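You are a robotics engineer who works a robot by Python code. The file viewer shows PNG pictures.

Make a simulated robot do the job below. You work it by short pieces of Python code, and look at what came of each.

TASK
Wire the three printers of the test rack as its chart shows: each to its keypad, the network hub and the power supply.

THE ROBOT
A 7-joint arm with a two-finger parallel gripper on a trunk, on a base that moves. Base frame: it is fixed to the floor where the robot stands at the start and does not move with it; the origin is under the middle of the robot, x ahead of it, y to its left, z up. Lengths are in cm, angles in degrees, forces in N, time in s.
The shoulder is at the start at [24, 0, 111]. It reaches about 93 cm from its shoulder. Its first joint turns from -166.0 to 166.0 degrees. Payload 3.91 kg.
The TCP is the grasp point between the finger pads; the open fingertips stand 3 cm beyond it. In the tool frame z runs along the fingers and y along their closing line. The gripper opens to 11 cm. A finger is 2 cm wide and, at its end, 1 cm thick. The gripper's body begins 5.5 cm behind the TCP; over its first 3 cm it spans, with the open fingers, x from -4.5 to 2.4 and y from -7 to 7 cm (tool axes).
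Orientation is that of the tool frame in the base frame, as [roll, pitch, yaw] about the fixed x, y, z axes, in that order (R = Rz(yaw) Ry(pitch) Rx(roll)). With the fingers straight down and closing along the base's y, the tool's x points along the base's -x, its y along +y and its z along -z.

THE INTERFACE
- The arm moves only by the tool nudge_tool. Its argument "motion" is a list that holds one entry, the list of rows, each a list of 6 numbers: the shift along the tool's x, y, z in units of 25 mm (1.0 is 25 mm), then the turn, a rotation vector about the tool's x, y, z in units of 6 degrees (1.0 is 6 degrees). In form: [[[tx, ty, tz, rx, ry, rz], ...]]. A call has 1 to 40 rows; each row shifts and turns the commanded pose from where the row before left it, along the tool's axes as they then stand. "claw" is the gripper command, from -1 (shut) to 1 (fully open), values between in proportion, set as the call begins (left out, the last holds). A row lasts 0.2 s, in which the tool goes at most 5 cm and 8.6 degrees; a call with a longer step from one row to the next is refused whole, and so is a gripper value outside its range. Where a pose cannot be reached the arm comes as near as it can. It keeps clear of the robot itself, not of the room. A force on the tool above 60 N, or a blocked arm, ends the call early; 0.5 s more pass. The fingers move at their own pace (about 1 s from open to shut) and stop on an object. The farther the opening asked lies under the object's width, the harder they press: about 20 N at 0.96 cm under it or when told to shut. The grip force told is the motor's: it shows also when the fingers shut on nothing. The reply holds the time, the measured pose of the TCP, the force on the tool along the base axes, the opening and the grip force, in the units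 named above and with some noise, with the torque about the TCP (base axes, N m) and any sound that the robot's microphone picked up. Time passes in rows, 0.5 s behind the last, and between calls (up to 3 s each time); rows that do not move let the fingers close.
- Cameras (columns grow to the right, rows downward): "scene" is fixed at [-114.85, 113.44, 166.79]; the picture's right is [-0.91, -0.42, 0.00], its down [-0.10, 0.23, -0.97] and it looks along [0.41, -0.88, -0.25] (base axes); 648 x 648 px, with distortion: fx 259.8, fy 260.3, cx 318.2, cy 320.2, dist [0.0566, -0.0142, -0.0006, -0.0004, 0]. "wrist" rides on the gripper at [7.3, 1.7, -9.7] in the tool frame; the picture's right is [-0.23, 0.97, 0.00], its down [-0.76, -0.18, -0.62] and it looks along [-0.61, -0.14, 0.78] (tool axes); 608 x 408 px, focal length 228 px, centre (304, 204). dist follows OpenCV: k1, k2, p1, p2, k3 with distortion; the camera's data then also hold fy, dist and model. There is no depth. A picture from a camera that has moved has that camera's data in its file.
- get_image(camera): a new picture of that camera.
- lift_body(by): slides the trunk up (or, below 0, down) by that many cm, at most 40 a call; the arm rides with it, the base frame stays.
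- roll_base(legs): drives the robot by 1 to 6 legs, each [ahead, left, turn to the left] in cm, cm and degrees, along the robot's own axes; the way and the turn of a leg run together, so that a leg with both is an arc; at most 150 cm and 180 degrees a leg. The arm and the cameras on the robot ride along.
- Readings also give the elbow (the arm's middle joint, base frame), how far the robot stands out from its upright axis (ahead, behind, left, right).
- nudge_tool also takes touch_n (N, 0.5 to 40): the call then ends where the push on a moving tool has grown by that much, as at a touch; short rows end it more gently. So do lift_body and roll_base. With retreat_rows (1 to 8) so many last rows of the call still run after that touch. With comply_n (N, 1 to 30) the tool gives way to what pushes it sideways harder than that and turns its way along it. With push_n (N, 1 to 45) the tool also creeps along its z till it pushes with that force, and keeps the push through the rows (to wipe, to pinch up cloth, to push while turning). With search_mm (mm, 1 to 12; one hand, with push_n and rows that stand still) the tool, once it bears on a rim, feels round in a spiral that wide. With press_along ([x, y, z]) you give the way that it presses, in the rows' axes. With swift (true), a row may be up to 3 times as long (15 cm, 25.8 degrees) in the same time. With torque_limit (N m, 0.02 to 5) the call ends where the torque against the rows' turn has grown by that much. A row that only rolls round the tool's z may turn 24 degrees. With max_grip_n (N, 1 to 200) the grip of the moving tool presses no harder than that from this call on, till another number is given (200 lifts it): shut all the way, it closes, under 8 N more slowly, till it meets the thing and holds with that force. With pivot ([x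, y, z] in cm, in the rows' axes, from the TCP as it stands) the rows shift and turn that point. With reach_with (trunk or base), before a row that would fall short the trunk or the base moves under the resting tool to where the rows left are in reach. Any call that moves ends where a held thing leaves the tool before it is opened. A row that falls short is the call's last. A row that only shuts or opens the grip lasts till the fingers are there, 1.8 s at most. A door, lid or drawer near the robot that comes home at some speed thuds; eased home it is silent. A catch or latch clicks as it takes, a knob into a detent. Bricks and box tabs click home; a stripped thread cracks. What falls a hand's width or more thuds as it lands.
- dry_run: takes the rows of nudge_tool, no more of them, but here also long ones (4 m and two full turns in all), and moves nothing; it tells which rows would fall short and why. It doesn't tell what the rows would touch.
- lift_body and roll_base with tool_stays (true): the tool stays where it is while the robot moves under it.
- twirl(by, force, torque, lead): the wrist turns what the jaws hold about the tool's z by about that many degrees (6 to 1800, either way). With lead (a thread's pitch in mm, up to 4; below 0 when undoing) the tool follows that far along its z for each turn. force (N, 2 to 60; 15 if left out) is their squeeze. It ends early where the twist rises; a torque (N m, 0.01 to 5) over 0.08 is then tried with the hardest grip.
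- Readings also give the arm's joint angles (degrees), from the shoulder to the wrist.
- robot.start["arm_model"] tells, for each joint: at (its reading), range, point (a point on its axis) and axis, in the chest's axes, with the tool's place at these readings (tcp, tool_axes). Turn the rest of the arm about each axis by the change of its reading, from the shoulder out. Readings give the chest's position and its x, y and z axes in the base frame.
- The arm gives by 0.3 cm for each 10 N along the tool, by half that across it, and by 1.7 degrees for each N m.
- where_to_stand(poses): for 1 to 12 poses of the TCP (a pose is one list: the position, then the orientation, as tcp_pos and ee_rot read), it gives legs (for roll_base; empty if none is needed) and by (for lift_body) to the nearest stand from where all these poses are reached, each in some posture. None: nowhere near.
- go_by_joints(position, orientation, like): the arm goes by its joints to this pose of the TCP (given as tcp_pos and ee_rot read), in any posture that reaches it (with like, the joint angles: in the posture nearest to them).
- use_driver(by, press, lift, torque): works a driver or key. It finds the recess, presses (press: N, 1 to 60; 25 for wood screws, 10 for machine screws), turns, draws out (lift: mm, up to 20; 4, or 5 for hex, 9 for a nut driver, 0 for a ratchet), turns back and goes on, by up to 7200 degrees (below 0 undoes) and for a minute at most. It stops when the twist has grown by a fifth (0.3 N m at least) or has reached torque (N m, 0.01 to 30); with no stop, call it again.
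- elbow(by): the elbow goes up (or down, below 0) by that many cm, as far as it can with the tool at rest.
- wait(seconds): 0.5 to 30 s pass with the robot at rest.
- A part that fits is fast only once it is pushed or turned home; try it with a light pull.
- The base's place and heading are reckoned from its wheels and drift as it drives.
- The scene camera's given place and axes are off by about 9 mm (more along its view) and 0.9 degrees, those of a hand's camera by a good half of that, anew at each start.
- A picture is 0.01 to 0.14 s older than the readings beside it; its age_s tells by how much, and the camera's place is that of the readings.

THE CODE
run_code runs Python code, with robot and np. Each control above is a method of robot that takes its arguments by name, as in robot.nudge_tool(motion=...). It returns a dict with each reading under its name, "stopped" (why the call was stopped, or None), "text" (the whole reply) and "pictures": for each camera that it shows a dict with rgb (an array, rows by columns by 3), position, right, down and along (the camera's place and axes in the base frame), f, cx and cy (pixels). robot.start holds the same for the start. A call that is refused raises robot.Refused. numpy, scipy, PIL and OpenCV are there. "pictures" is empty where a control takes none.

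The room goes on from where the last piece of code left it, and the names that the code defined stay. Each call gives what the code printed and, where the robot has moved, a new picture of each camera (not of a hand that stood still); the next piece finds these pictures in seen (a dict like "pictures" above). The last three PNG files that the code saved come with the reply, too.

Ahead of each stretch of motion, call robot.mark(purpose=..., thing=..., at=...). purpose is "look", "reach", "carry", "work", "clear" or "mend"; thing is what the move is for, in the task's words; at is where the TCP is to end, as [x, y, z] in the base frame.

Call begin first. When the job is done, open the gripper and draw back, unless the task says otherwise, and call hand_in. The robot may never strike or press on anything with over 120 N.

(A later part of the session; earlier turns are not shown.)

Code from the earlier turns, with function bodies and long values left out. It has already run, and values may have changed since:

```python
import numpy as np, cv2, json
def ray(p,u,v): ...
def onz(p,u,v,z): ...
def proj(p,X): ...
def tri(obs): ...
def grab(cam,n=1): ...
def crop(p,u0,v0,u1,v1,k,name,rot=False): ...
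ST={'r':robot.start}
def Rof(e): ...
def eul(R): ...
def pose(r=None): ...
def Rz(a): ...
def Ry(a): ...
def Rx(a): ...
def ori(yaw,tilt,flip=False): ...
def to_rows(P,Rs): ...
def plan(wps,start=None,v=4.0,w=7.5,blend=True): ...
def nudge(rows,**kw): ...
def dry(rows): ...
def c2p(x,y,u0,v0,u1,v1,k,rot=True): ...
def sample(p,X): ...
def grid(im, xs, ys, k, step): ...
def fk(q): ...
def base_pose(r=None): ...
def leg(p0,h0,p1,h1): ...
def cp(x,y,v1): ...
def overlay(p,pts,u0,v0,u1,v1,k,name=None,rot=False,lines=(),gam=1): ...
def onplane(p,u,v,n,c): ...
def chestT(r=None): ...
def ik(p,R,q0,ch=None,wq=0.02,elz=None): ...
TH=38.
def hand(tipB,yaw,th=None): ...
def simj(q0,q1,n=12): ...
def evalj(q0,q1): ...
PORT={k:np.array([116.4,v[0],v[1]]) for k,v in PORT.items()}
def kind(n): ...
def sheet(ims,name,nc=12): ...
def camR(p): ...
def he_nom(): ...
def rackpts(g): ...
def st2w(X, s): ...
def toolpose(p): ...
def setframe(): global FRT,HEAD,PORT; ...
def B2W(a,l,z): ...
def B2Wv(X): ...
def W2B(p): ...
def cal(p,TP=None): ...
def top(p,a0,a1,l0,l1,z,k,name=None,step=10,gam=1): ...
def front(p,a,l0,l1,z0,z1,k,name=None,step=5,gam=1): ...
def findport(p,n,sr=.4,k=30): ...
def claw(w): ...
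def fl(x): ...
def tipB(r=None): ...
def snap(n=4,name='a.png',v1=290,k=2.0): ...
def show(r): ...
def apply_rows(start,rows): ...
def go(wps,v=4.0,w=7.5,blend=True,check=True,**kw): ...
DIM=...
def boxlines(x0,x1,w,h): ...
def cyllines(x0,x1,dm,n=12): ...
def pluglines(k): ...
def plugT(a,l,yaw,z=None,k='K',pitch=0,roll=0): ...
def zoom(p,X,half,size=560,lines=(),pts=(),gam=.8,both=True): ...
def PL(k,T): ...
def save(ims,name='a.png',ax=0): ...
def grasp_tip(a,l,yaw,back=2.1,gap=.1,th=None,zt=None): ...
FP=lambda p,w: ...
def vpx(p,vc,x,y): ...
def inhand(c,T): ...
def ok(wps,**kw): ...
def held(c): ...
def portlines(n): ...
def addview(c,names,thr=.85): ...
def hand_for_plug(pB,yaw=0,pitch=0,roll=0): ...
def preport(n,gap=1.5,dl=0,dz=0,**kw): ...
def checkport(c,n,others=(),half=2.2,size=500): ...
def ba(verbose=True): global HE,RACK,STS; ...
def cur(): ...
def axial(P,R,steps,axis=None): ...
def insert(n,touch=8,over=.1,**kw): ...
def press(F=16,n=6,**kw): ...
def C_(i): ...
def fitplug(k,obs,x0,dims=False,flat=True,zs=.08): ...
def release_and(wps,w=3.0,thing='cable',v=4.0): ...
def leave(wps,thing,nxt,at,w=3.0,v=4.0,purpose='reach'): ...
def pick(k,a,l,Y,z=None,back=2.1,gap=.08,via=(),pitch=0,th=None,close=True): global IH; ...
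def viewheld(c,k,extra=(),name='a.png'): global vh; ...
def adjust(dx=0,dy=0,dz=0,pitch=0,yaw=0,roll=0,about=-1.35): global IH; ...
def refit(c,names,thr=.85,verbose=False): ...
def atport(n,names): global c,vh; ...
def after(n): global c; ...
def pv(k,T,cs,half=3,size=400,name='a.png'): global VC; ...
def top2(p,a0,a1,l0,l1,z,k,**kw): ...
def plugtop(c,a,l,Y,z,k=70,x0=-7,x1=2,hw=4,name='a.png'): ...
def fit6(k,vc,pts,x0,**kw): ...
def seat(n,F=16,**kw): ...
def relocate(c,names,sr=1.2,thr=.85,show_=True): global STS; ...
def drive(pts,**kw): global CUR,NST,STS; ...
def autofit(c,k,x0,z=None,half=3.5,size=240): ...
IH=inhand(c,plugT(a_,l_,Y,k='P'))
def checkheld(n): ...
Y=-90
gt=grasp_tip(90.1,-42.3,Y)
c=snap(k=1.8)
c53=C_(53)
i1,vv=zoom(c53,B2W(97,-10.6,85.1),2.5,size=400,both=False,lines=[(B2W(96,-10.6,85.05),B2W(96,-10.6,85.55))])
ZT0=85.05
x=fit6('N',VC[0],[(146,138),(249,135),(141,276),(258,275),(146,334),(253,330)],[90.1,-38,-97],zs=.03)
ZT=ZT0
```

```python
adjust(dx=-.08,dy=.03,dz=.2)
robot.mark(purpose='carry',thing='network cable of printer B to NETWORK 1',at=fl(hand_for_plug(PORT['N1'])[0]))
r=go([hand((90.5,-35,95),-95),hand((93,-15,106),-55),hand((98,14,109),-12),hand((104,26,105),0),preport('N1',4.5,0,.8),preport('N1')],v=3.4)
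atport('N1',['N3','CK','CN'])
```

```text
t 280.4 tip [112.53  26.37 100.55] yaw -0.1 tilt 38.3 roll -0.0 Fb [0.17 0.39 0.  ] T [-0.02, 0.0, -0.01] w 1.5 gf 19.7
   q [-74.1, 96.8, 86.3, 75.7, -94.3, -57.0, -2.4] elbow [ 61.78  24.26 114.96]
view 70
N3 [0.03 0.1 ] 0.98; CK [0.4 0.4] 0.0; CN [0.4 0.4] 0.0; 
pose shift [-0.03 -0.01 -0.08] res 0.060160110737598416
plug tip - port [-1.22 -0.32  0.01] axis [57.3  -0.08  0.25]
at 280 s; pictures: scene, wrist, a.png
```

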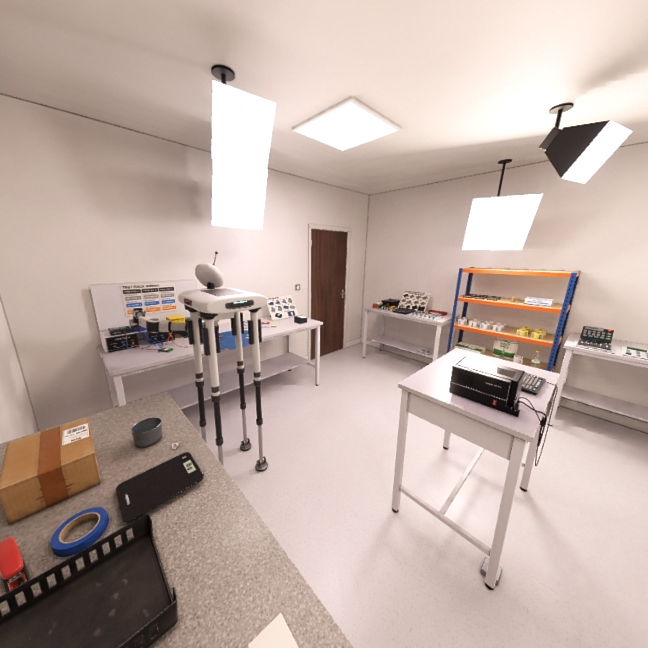

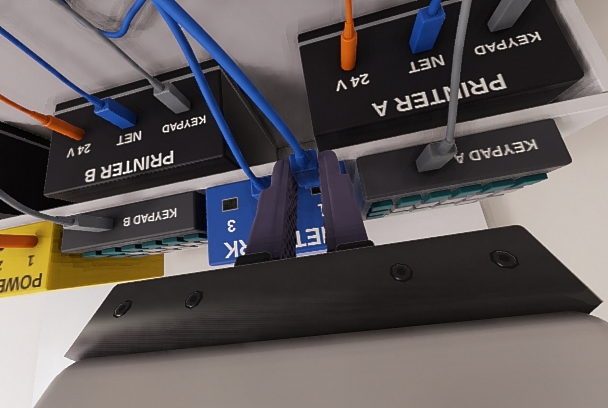

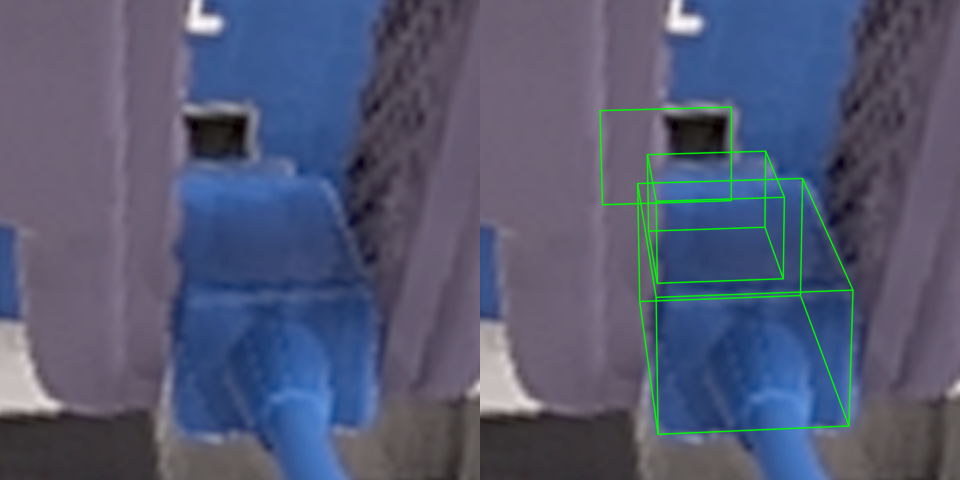

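```python
robot.mark(purpose='work',thing='network cable of printer B into NETWORK 1',at=fl(hand_for_plug(PORT['N1'])[0]))
print(seat('N1',dz=.01)); after('N1')
```

```text
t 282.9 tip [114.12  26.7  100.12] yaw -0.6 tilt 37.6 roll 0.0 Fb [-2.56 -1.96  1.2 ] T [-0.08, 0.02, -0.11] w 1.5 gf 20.0
   q [-70.8, 96.1, 85.7, 70.3, -94.7, -58.5, 0.6] elbow [ 64.13  23.81 115.1 ]
    stopped in row 10: the force on the tool changed by as much as was asked; the commanded pose now lies on the row's line, as far along as the tool got
body front - port [-0.98  0.09 -0.31]
t 285.0 tip [114.85  26.64 100.45] yaw -0.3 tilt 37.5 roll -0.0 Fb [-10.4   -3.61  -0.5 ] T [-0.02, 0.28, -0.17] w 1.5 gf 19.8
   q [-69.0, 95.9, 85.6, 67.8, -94.6, -59.0, 1.1] elbow [ 64.9   22.86 114.49]
    mean force: [-9.54, -0.89, 0.73]
body front - port [-0.25  0.04  0.02]
False
view 71
at 285 s; pictures: scene, wrist, a.png
```

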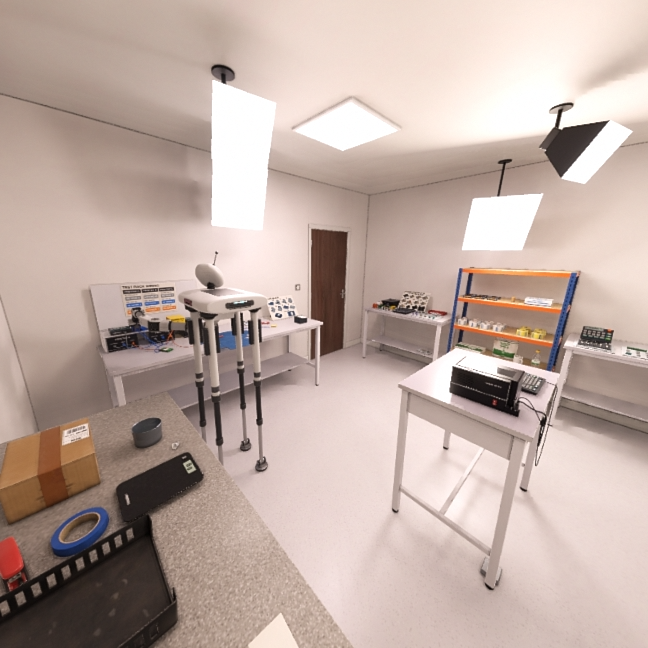

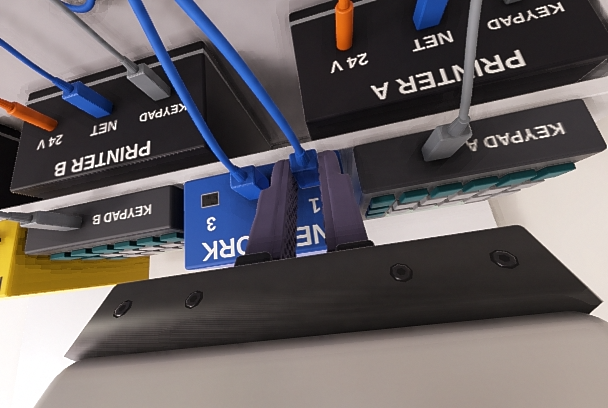

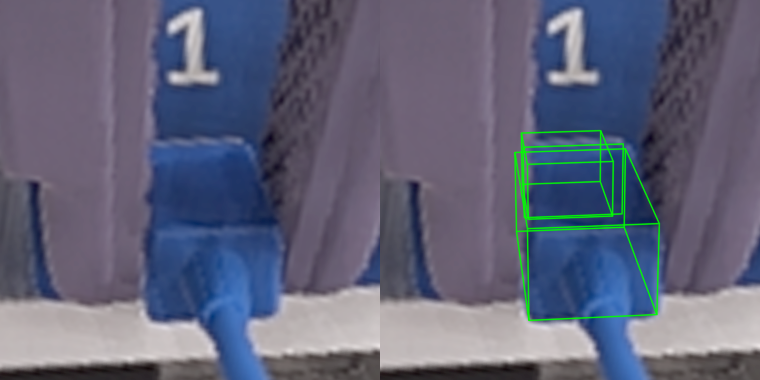

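```python
r=press(17,5); P,R=pose(); print('body front - port',W2B(P+R@IH[0])-PORT['N1']); after('N1')
def seat(n,F=17,**kw):
    k=kind(n); r=insert(n,**kw); P,R=pose(); d=W2B(P+R@IH[0])-PORT[n]
    if d[0]<-DIM[k]['l']+.3: print('NOT ENTERED'); return False
    if 'snap' in r['text']: return True
    r=press(F,int(np.clip(round(2+8*-d[0]+1.5),6,12))); P,R=pose(); print('body front - port',W2B(P+R@IH[0])-PORT[n]); return 'snap' in r['text']
```

```text
t 286.2 tip [115.08  26.66 100.35] yaw -0.1 tilt 37.1 roll -0.2 Fb [-14.86  -5.67   1.9 ] T [0.03, 0.4, -0.18] w 1.5 gf 20.3
   q [-68.2, 95.9, 85.5, 66.7, -94.6, -59.5, 1.3] elbow [ 65.57  22.67 114.68]
    mean force: [-12.91, -0.54, 0.34]
    heard: snap
body front - port [-0.03  0.06 -0.1 ]
view 72
at 286 s; pictures: scene, wrist, a.png
```

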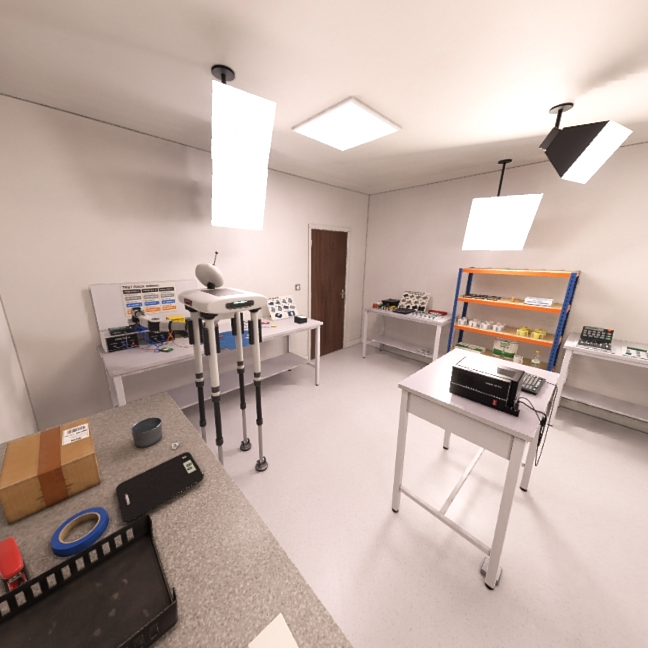

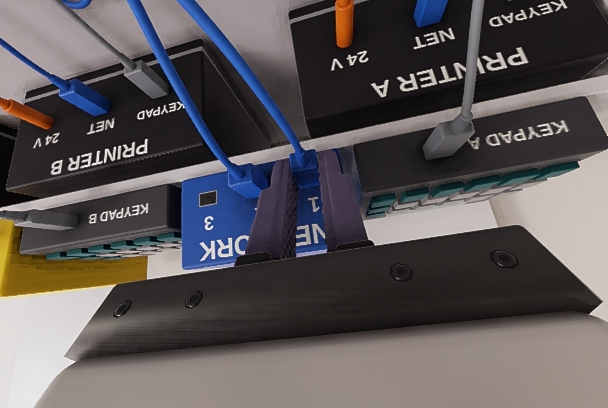

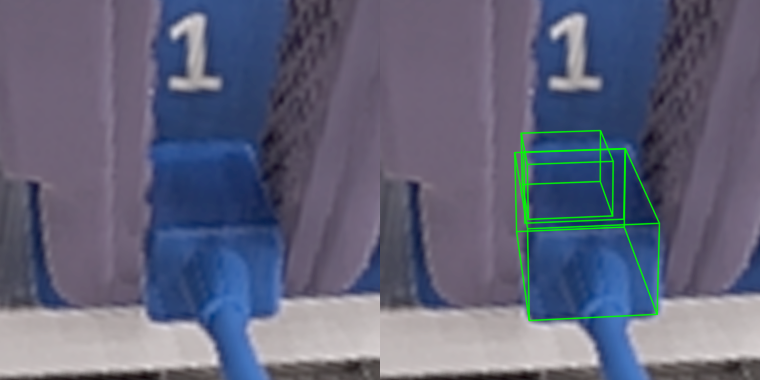

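```python
r=leave([hand((106,20,108),-8),hand((102,-8,109),-45,30)],'network cable of printer B','keypad cable of printer C',hand((127,-80,85.7),-60)[0],w=2.4)
c=snap(name=None); c73=c; top(c,85,118,-60,0,85.4,12,'b.png',step=5)
r=drive([(20,-28,0),(20,-52,0),(25,-68,0),(34,-79,0)])
c=snap(k=1.8); top(c,108,140,-100,-55,85.6,18,'c.png',step=2);
```

```text
t 290.5 tip [102.48  -8.04 108.65] yaw -45.0 tilt 30.5 roll 0.9 Fb [ 0.22 -0.02  0.2 ] T [0.0, -0.01, 0.0] w 2.41 gf 0.1
   q [-66.8, 104.7, 73.9, 104.7, -109.6, -70.8, 3.4] elbow [ 65.5   21.34 120.76]
view 73
t 297.5 tip [111.82 -78.06 108.57] yaw -45.0 tilt 30.5 roll 0.9 Fb [-0.35  0.62  0.2 ] T [0.0, -0.01, -0.03] w 2.41 gf 0.1
   q [-66.9, 104.7, 73.9, 104.8, -109.5, -70.8, 3.3] elbow [ 74.91 -48.79 120.97]
base [ 34.12 -79.25] -0.14039044347059004
view 74
at 298 s; pictures: scene, wrist, b.png, a.png, c.png
```

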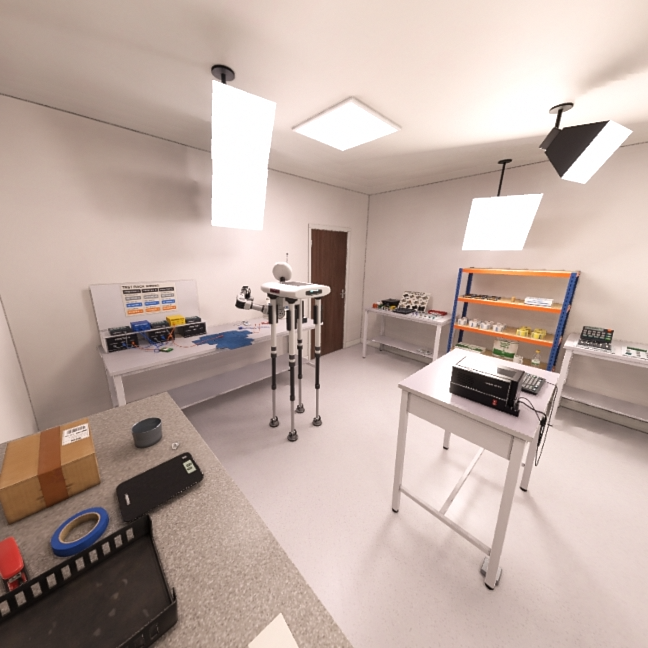

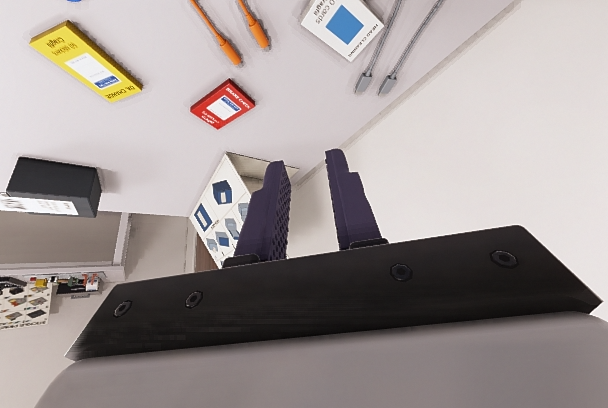

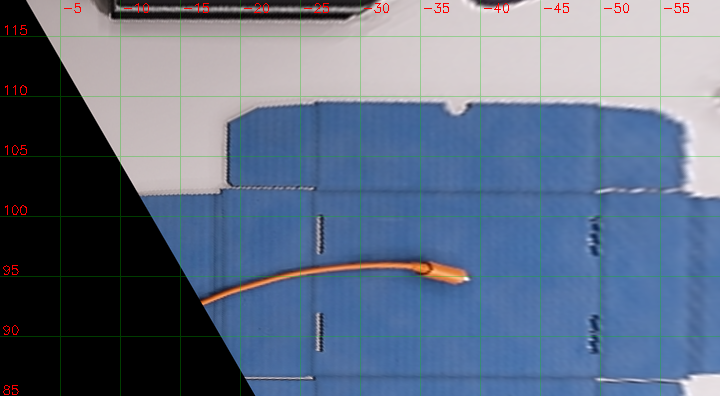

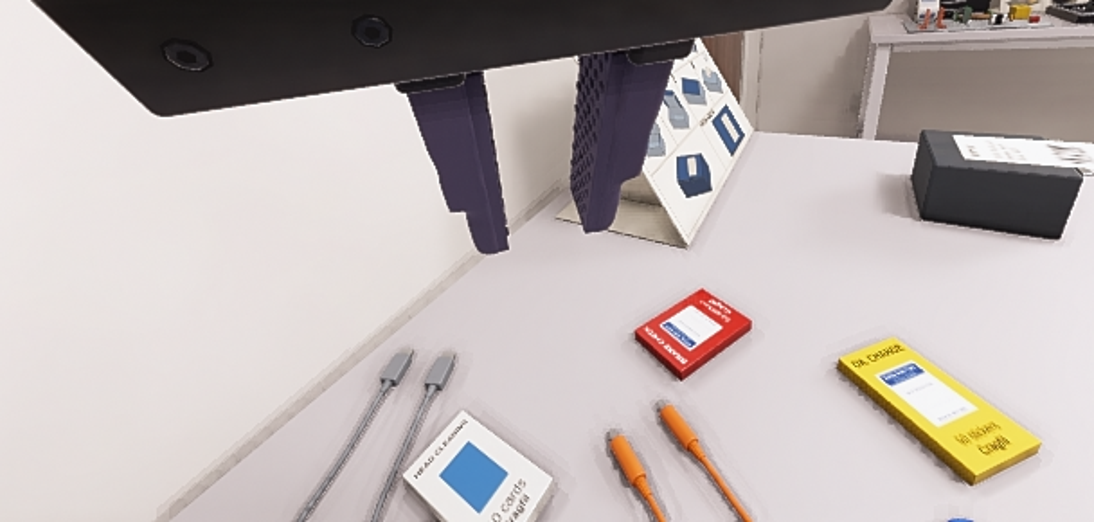

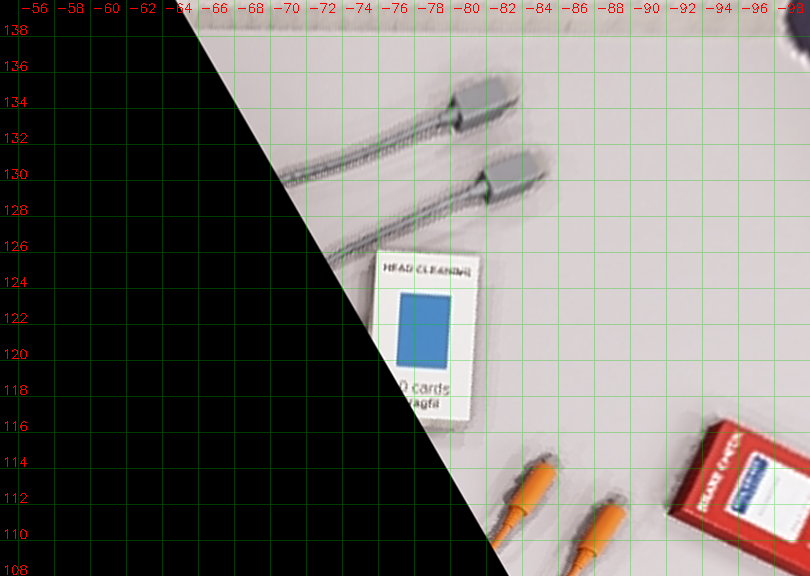

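```python
print(DIM, ZT, ZT0)
c=snap(4,'a.png',v1=408,k=1.8)
top(c,95,142,-105,-50,ZT+.3,14,'b.png',step=5)
p=grab('scene',4); crop(p,0,0,648,648,1.4,'c.png')
```

```text
{'K': {'L': 2.7, 'W': 1.55, 'H': 0.85, 'l': 1.05, 'w': 1.2, 'h': 0.45}, 'N': {'L': 2.7, 'W': 1.5, 'H': 1.15, 'l': 1.4, 'w': 1.17, 'h': 0.8}, 'P': {'L': 2.75, 'W': 1.1, 'H': 1.1, 'l': 0.9, 'w': 0.55, 'h': 0.55}} 85.05 85.05
view 75
at 298 s; pictures: a.png, b.png, c.png
```

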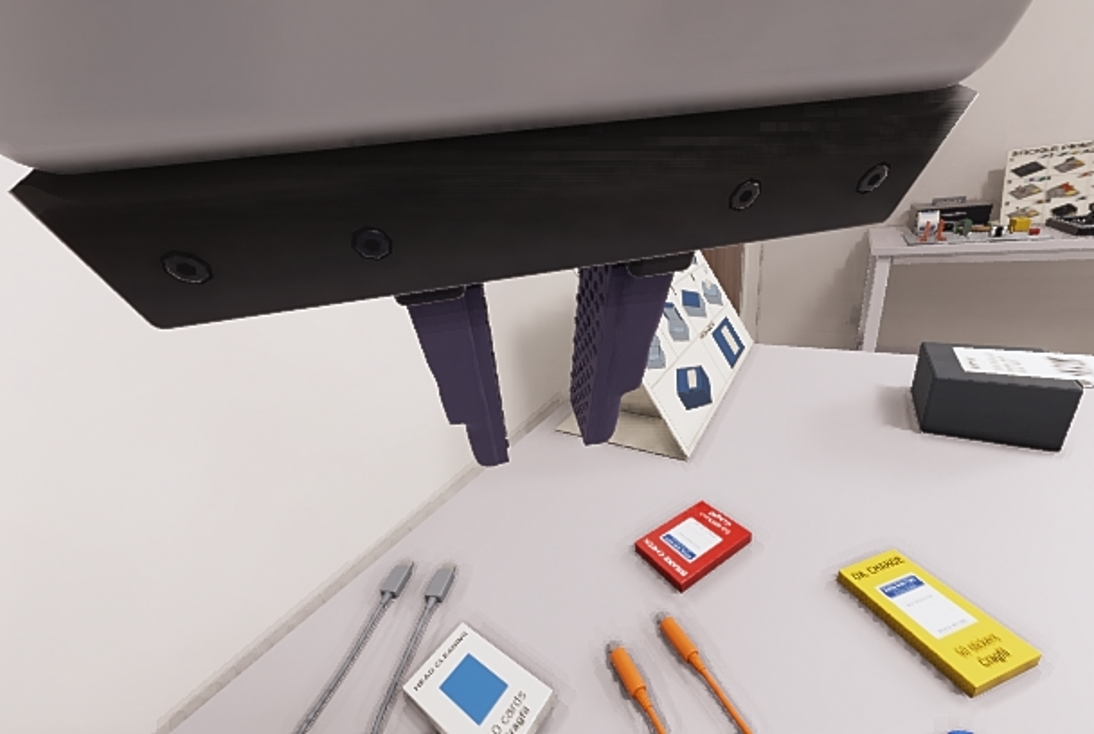

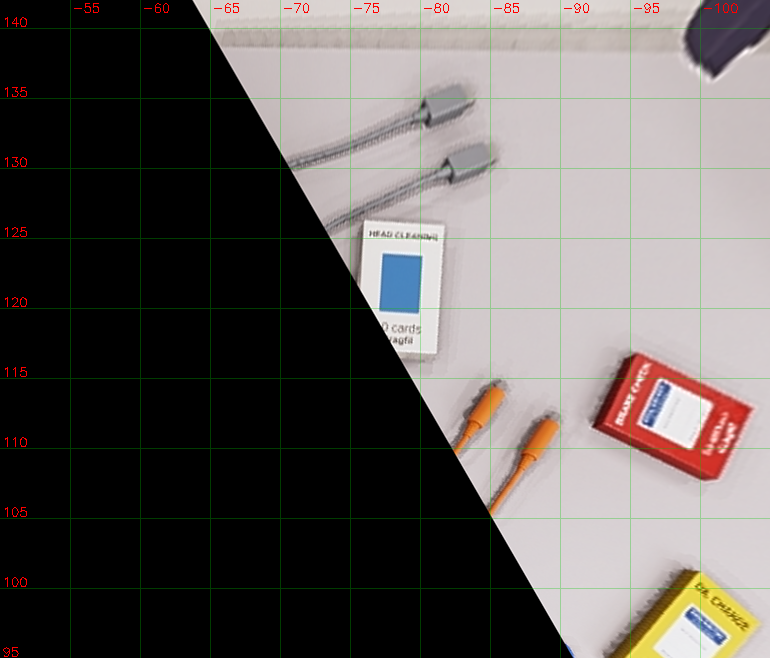

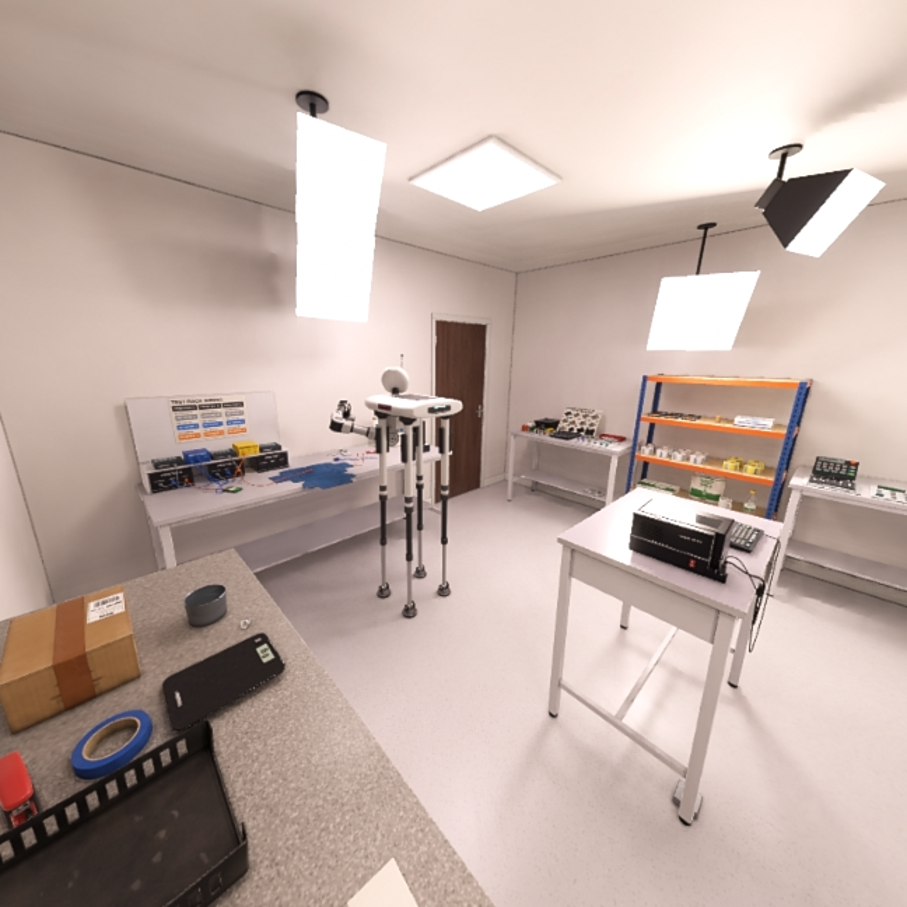

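```python
pv('K',plugT(130.8,-84.6,-68,k='K'),[c],name='a.png',size=500)
gt=grasp_tip(130.8,-84.6,-68)
print(gt, TH)
print(ok([hand(gt+[0,0,5.5],-68),hand(gt,-68)]))
print(ST['r']['text'])
```

```text
[130.31 -83.38  85.77] 38.0
(True, 'every row is in reach')
time_s: 297.5
tcp_pos: [74.97, -112.75, 111.15]
ee_rot: [179.0, 30.5, 113.3]
ft_force: [-0.1, 0.7, 0.2]
ft_torque: [0.0, -0.01, -0.03]
grip_width: 2.41
grasp_force: 0.1
joint angles: [-66.9, 104.7, 73.9, 104.8, -109.5, -70.8, 3.3]
elbow: [51.82, -73.48, 120.97]
trunk travel left (down, up): [-62.2, 6.0]
robot x, y, heading: [2.47, -87.21, -21.5]
stands out: [80.0, 34.0, 37.6, 34.0]
chest position: [15.73, -92.16, 110.65]
chest axes: [[0.9312, -0.3646, -0.0001], [0.3646, 0.9312, 0.0003], [0.0, -0.0003, 1.0]]
stops so far: 1
at 298 s; pictures: scene, wrist, a.png
```

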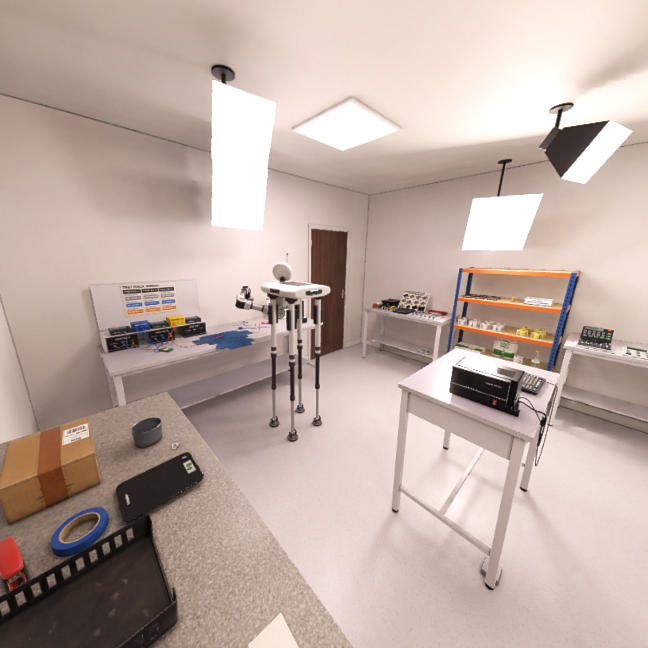

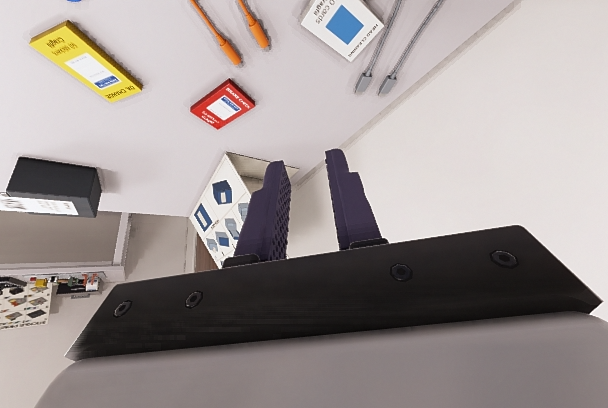

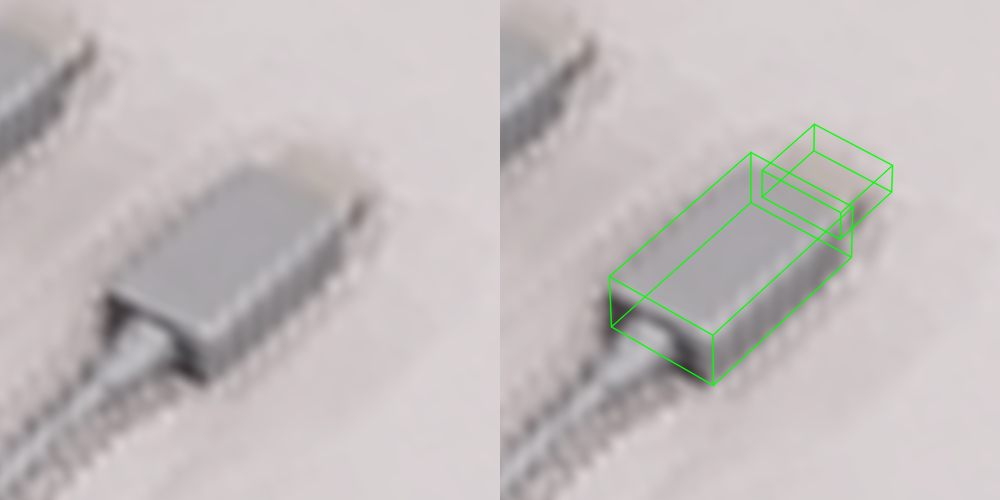

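```python
gt=grasp_tip(130.7,-84.5,-68)
robot.mark(purpose='reach',thing='keypad cable of printer C',at=fl(hand(gt,-68)[0]))
r=go([hand(gt+[-3,1,10],-64),hand(gt+[0,0,5.0],-68)],claw=claw(2.9))
c=snap(4,'b.png',v1=408,k=1.5)
pv('K',plugT(130.7,-84.5,-68,k='K'),[c],name='a.png',size=500)
```

```text
t 299.9 tip [130.09 -83.47  90.85] yaw -67.9 tilt 38.0 roll -0.1 Fb [ 0.29 -0.75  0.4 ] T [0.01, -0.01, 0.02] w 2.91 gf 0.0
   q [-34.7, 85.0, 81.0, 54.0, -110.5, -70.1, 53.5] elbow [ 89.21 -61.76 107.32]
view 76
at 300 s; pictures: scene, wrist, b.png, a.png
```

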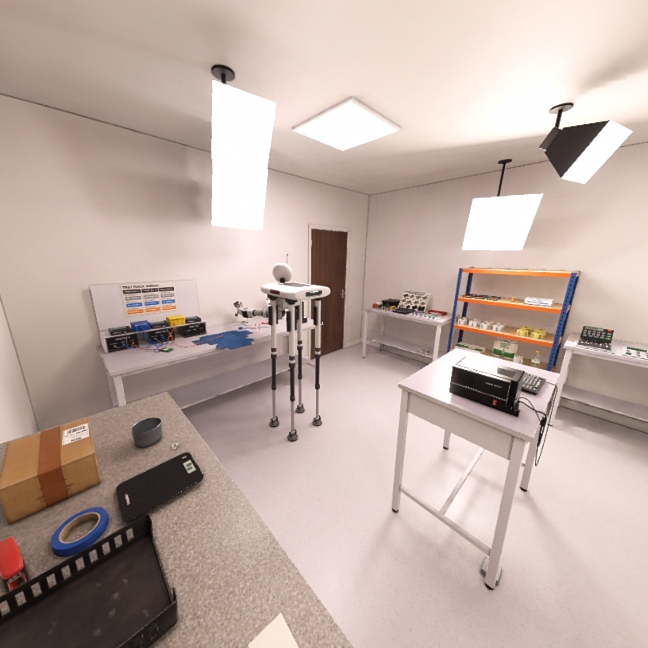

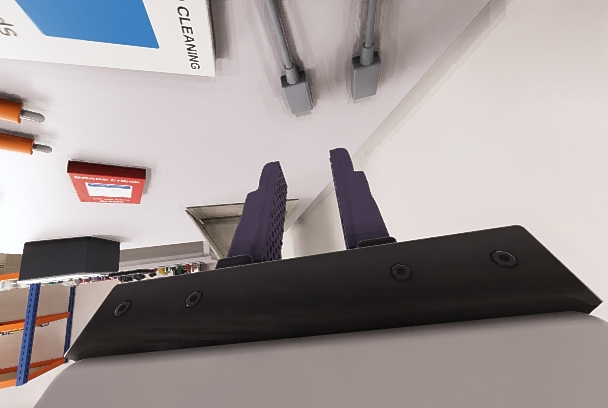

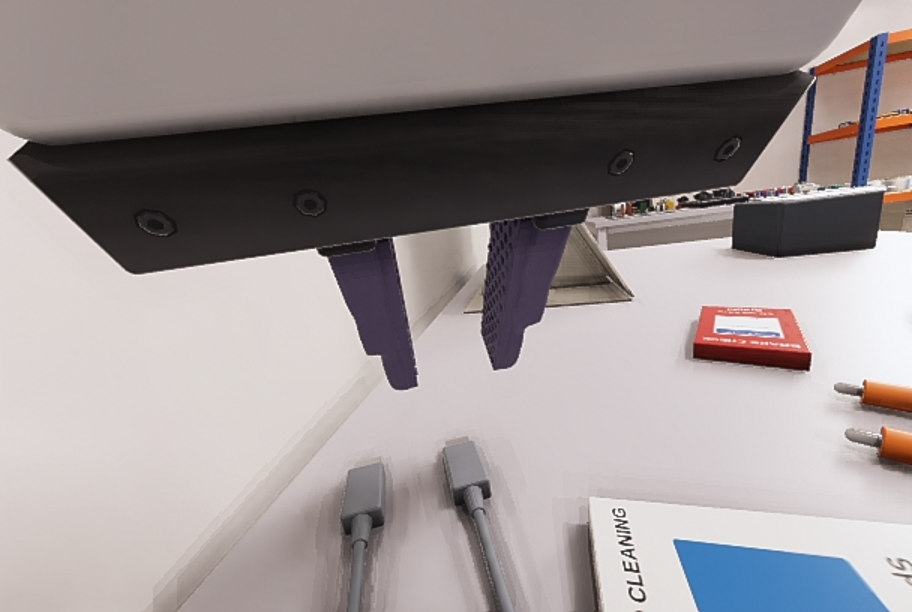

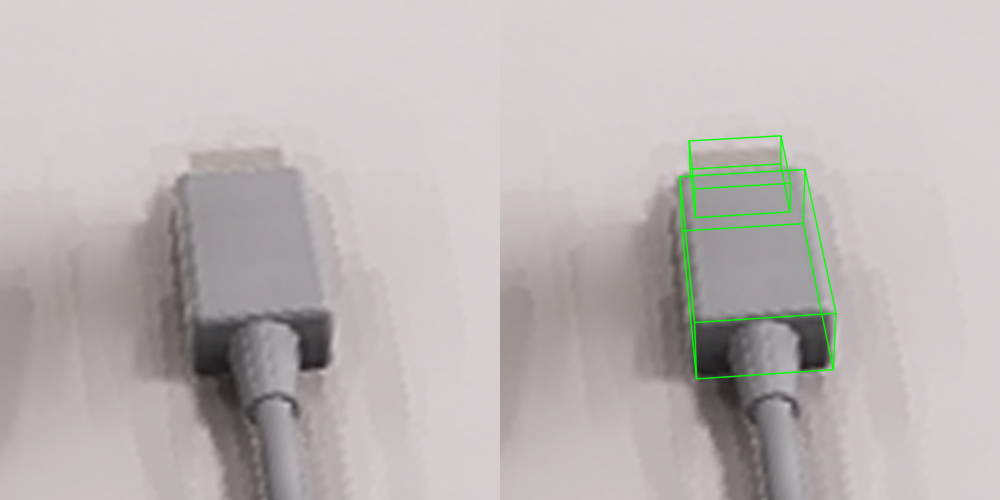

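```python
x=fit6('K',VC[0],[(183,175),(301,169),(193,317),(331,310),(195,375),(330,367)],[130.7,-84.5,-68],zs=.03)
pv('K',plugT(*x[:3],k='K'),[c],name='b.png',size=500)
r=pick('K',x[0],x[1],x[2],gap=.08)
```

```text
fit [130.72 -84.55 -68.54  -0.01   0.05   0.     2.7    1.55   0.85] rms 0.43996702032199797
t 302.4 tip [130.26 -83.09  85.61] yaw -68.5 tilt 38.1 roll -0.1 Fb [-0.11  0.28  1.1 ] T [0.01, 0.04, 0.02] w 2.91 gf 0.0
   q [-34.1, 80.3, 81.0, 51.9, -108.2, -68.3, 57.3] elbow [ 89.33 -62.16 104.34]
t 303.1 tip [130.25 -83.08  85.62] yaw -68.5 tilt 38.1 roll -0.1 Fb [ 0.3  -0.21 -0.1 ] T [0.01, 0.01, 0.03] w 1.5 gf 20.3
   q [-34.1, 80.3, 80.9, 51.9, -108.2, -68.3, 57.3] elbow [ 89.33 -62.16 104.34]
    mean force: [0.11, -0.3, 0.36]
view 77
IH [-1.13  0.    4.03]
at 303 s; pictures: scene, wrist, b.png, a.png
```

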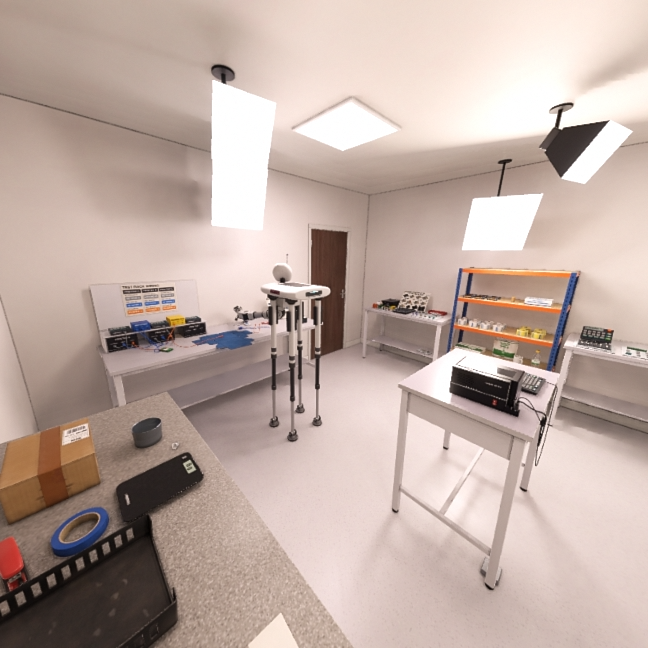

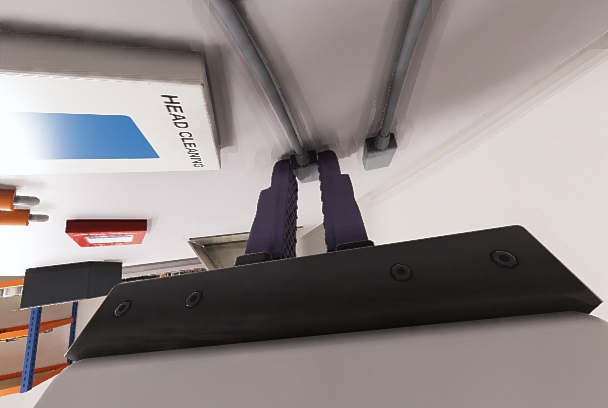

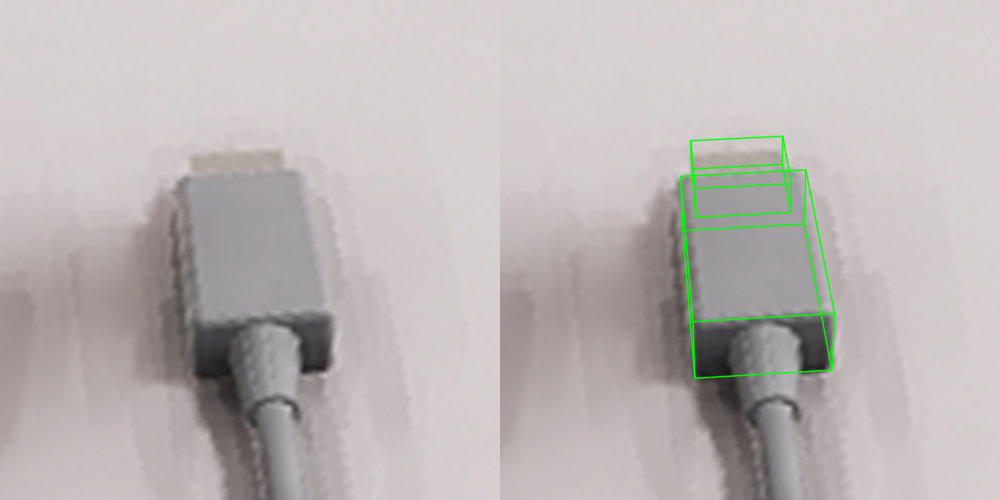

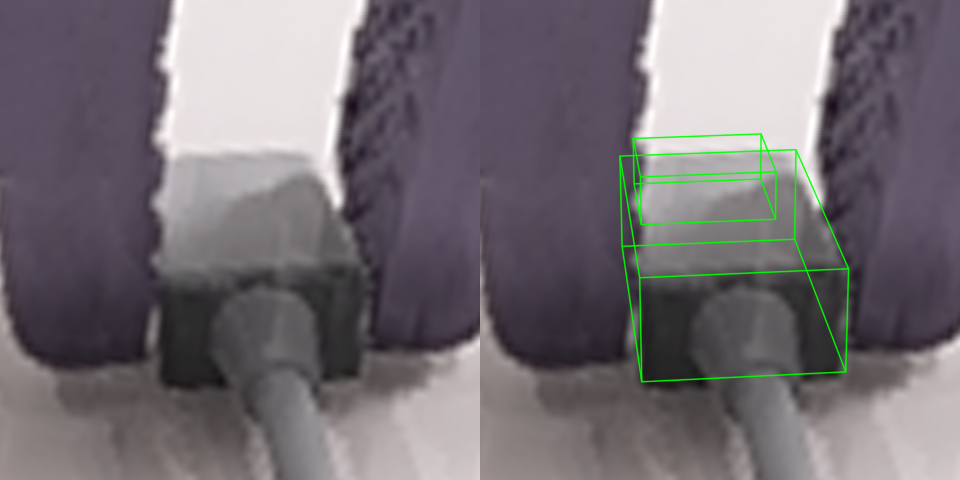

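```python
adjust(0,.02,-.02)
robot.mark(purpose='carry',thing='keypad cable of printer C',at=fl(hand_for_plug(PORT['CK'])[0]))
r=go([hand([129.5,-81.5,91],-68),hand([122,-65,98],-40)],v=3.5)
c=snap(2,'a.png',v1=408,k=1.5)
p=grab('scene',4); crop(p,170,280,330,390,6,'b.png')
```

```text
t 305.4 tip [121.8  -64.99  98.09] yaw -40.1 tilt 38.1 roll 0.2 Fb [ 0.69  0.7  -0.5 ] T [0.01, 0.02, 0.02] w 1.49 gf 20.6
   q [-66.1, 89.3, 79.9, 84.7, -102.7, -64.5, 23.7] elbow [ 75.71 -47.83 110.58]
view 78
at 306 s; pictures: scene, wrist, a.png, b.png
```

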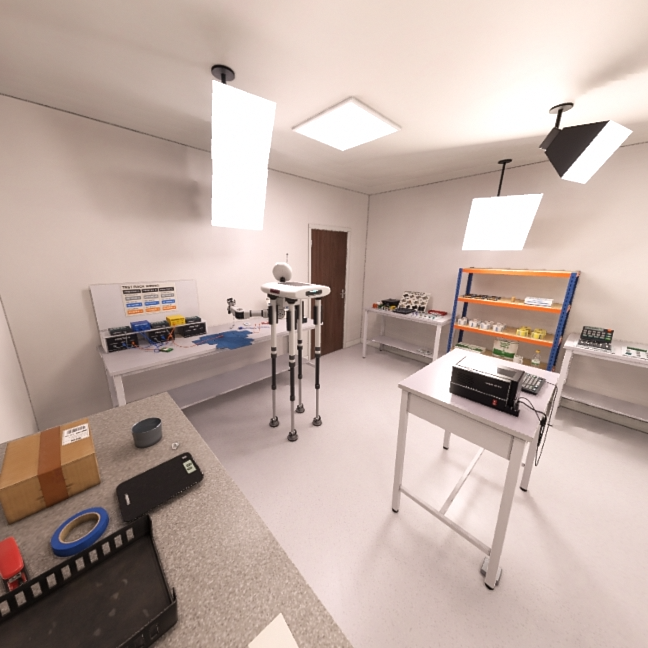

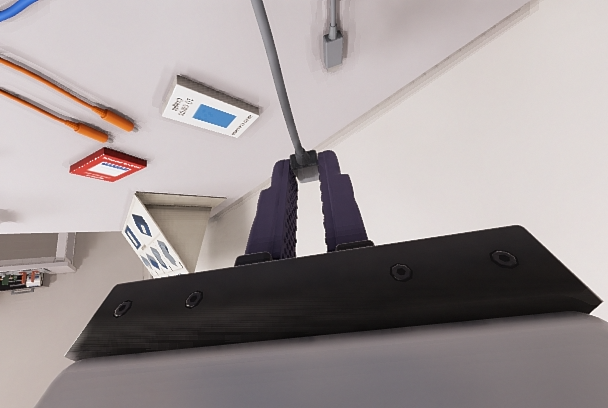

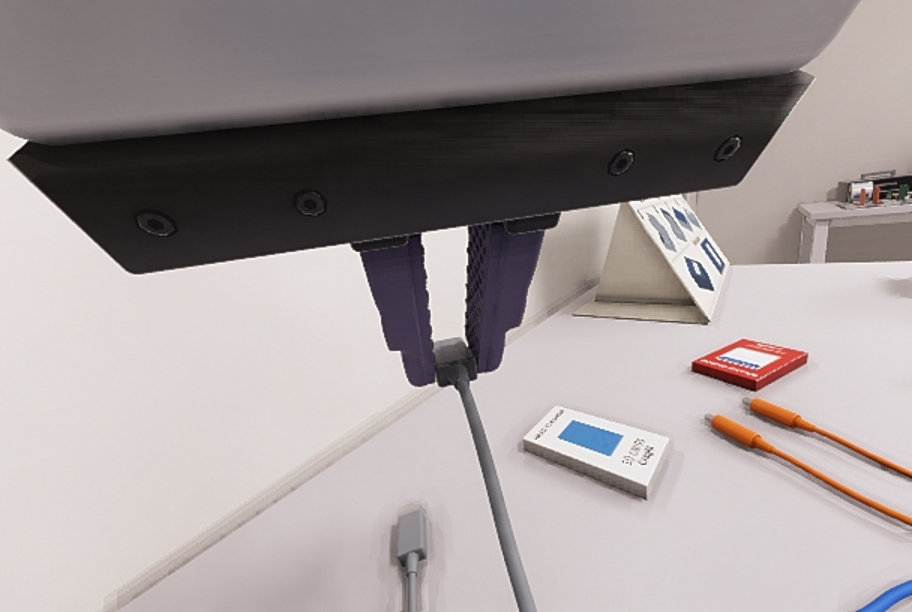

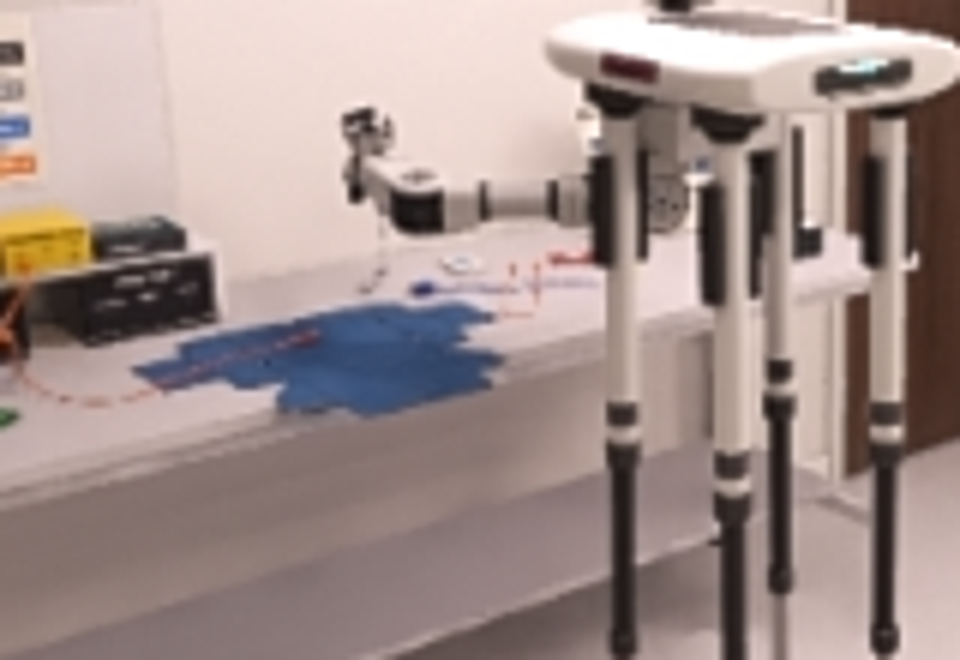

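```python
r=drive([(25,-68,0),(20,-52,0),(20.5,-38,0)])
c=snap(4,'a.png',v1=408,k=1.5)
top(c,95,140,-70,-5,ZT+.3,12,'b.png',step=5)
p=grab('scene',4); crop(p,130,280,290,390,6,'c.png')
```

```text
t 310.5 tip [108.2  -24.05  98.27] yaw -40.1 tilt 38.1 roll 0.2 Fb [-0.28 -0.11 -0.6 ] T [-0.01, -0.01, 0.03] w 1.49 gf 20.2
   q [-66.1, 89.2, 79.9, 84.6, -102.7, -64.5, 23.9] elbow [ 62.36  -7.11 110.64]
base [ 20.56 -38.53] -0.09886466275019501
view 79
at 310 s; pictures: scene, wrist, a.png, b.png, c.png
```

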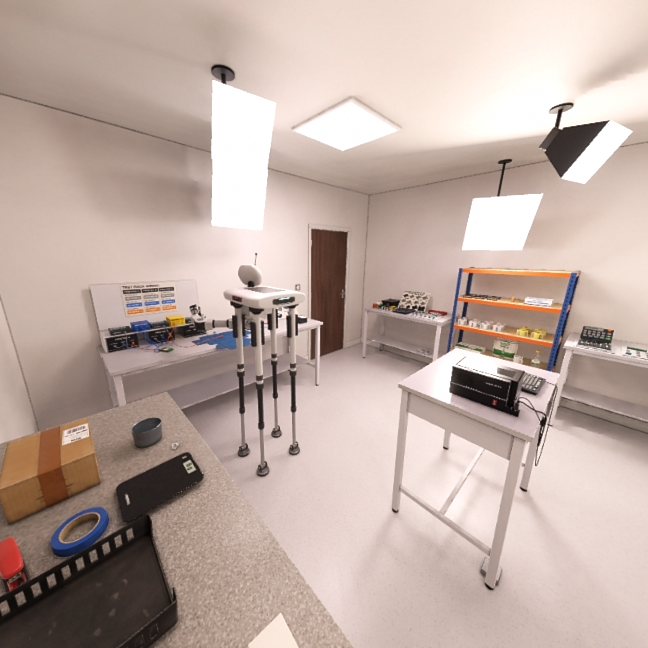

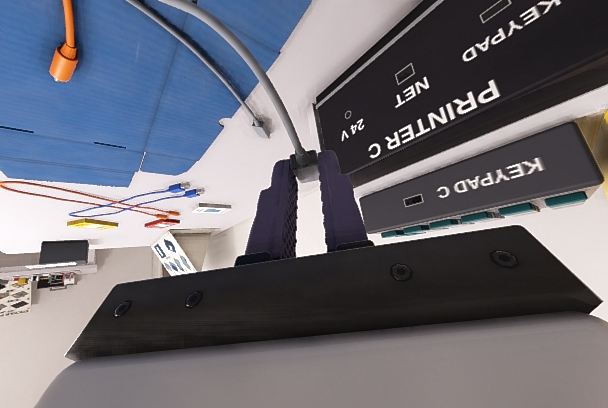

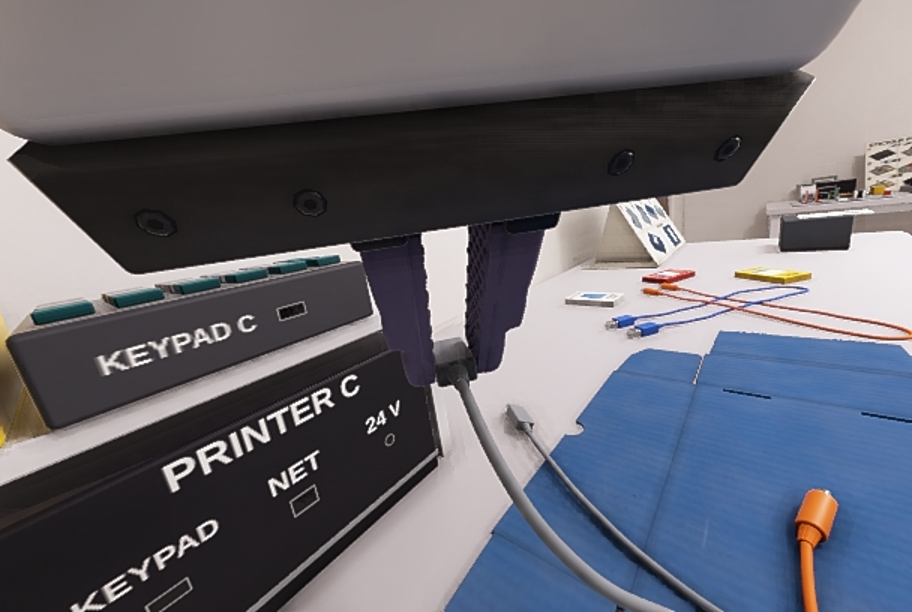

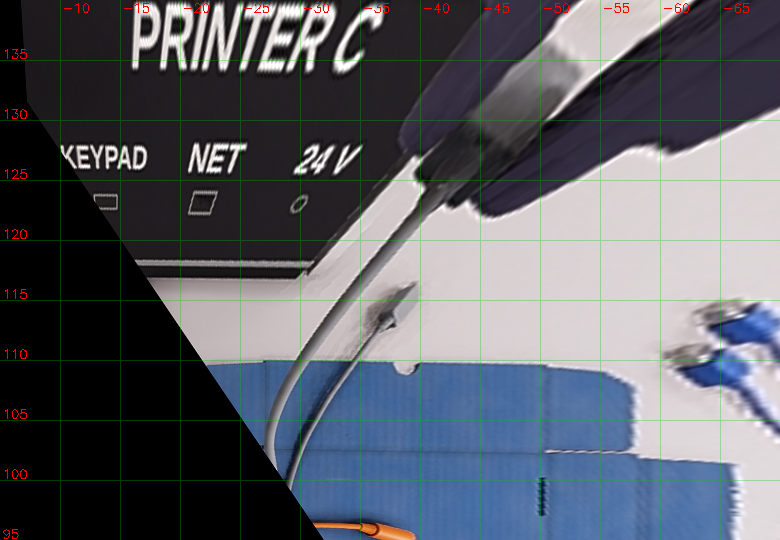

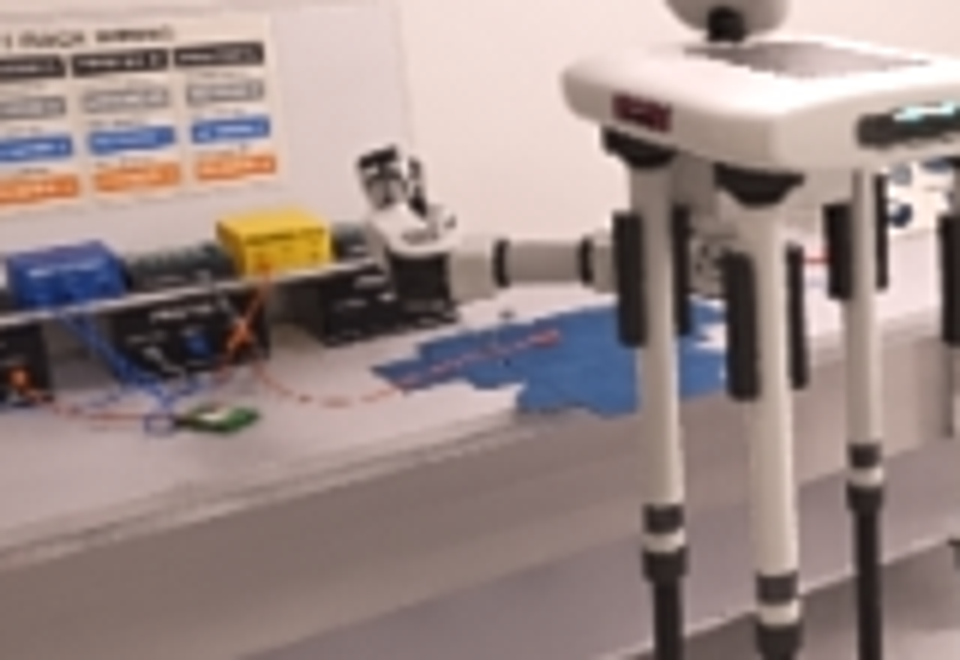

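```python
c=relocate(c,['CK','CN','CP','KC'],sr=1.4)
print(ok([preport('CK',3.0,dz=1.5),preport('CK',1.5)]))
im,_=zoom(c,B2W(114.5,-37.5,ZT+.5),4,size=500,both=False); save([im],'b.png')
```

```text
CK [-0.95  1.35] 0.6; CN [-0.65  0.45] 0.98; CP [-0.55  0.4 ] 0.95; KC [-0.6   0.15] 0.93; 
CK [-0.17  0.03] 0.58; CN [0. 0.] 0.99; CP [0. 0.] 0.94; KC [0.03 0.  ] 0.95; 
frame shift [ 0.7  -0.78 -0.39] sd [0.24 0.09 0.41] res 0.18619127260308233
(True, 'every row is in reach')
at 310 s; pictures: scene, wrist, c.png, b.png
```

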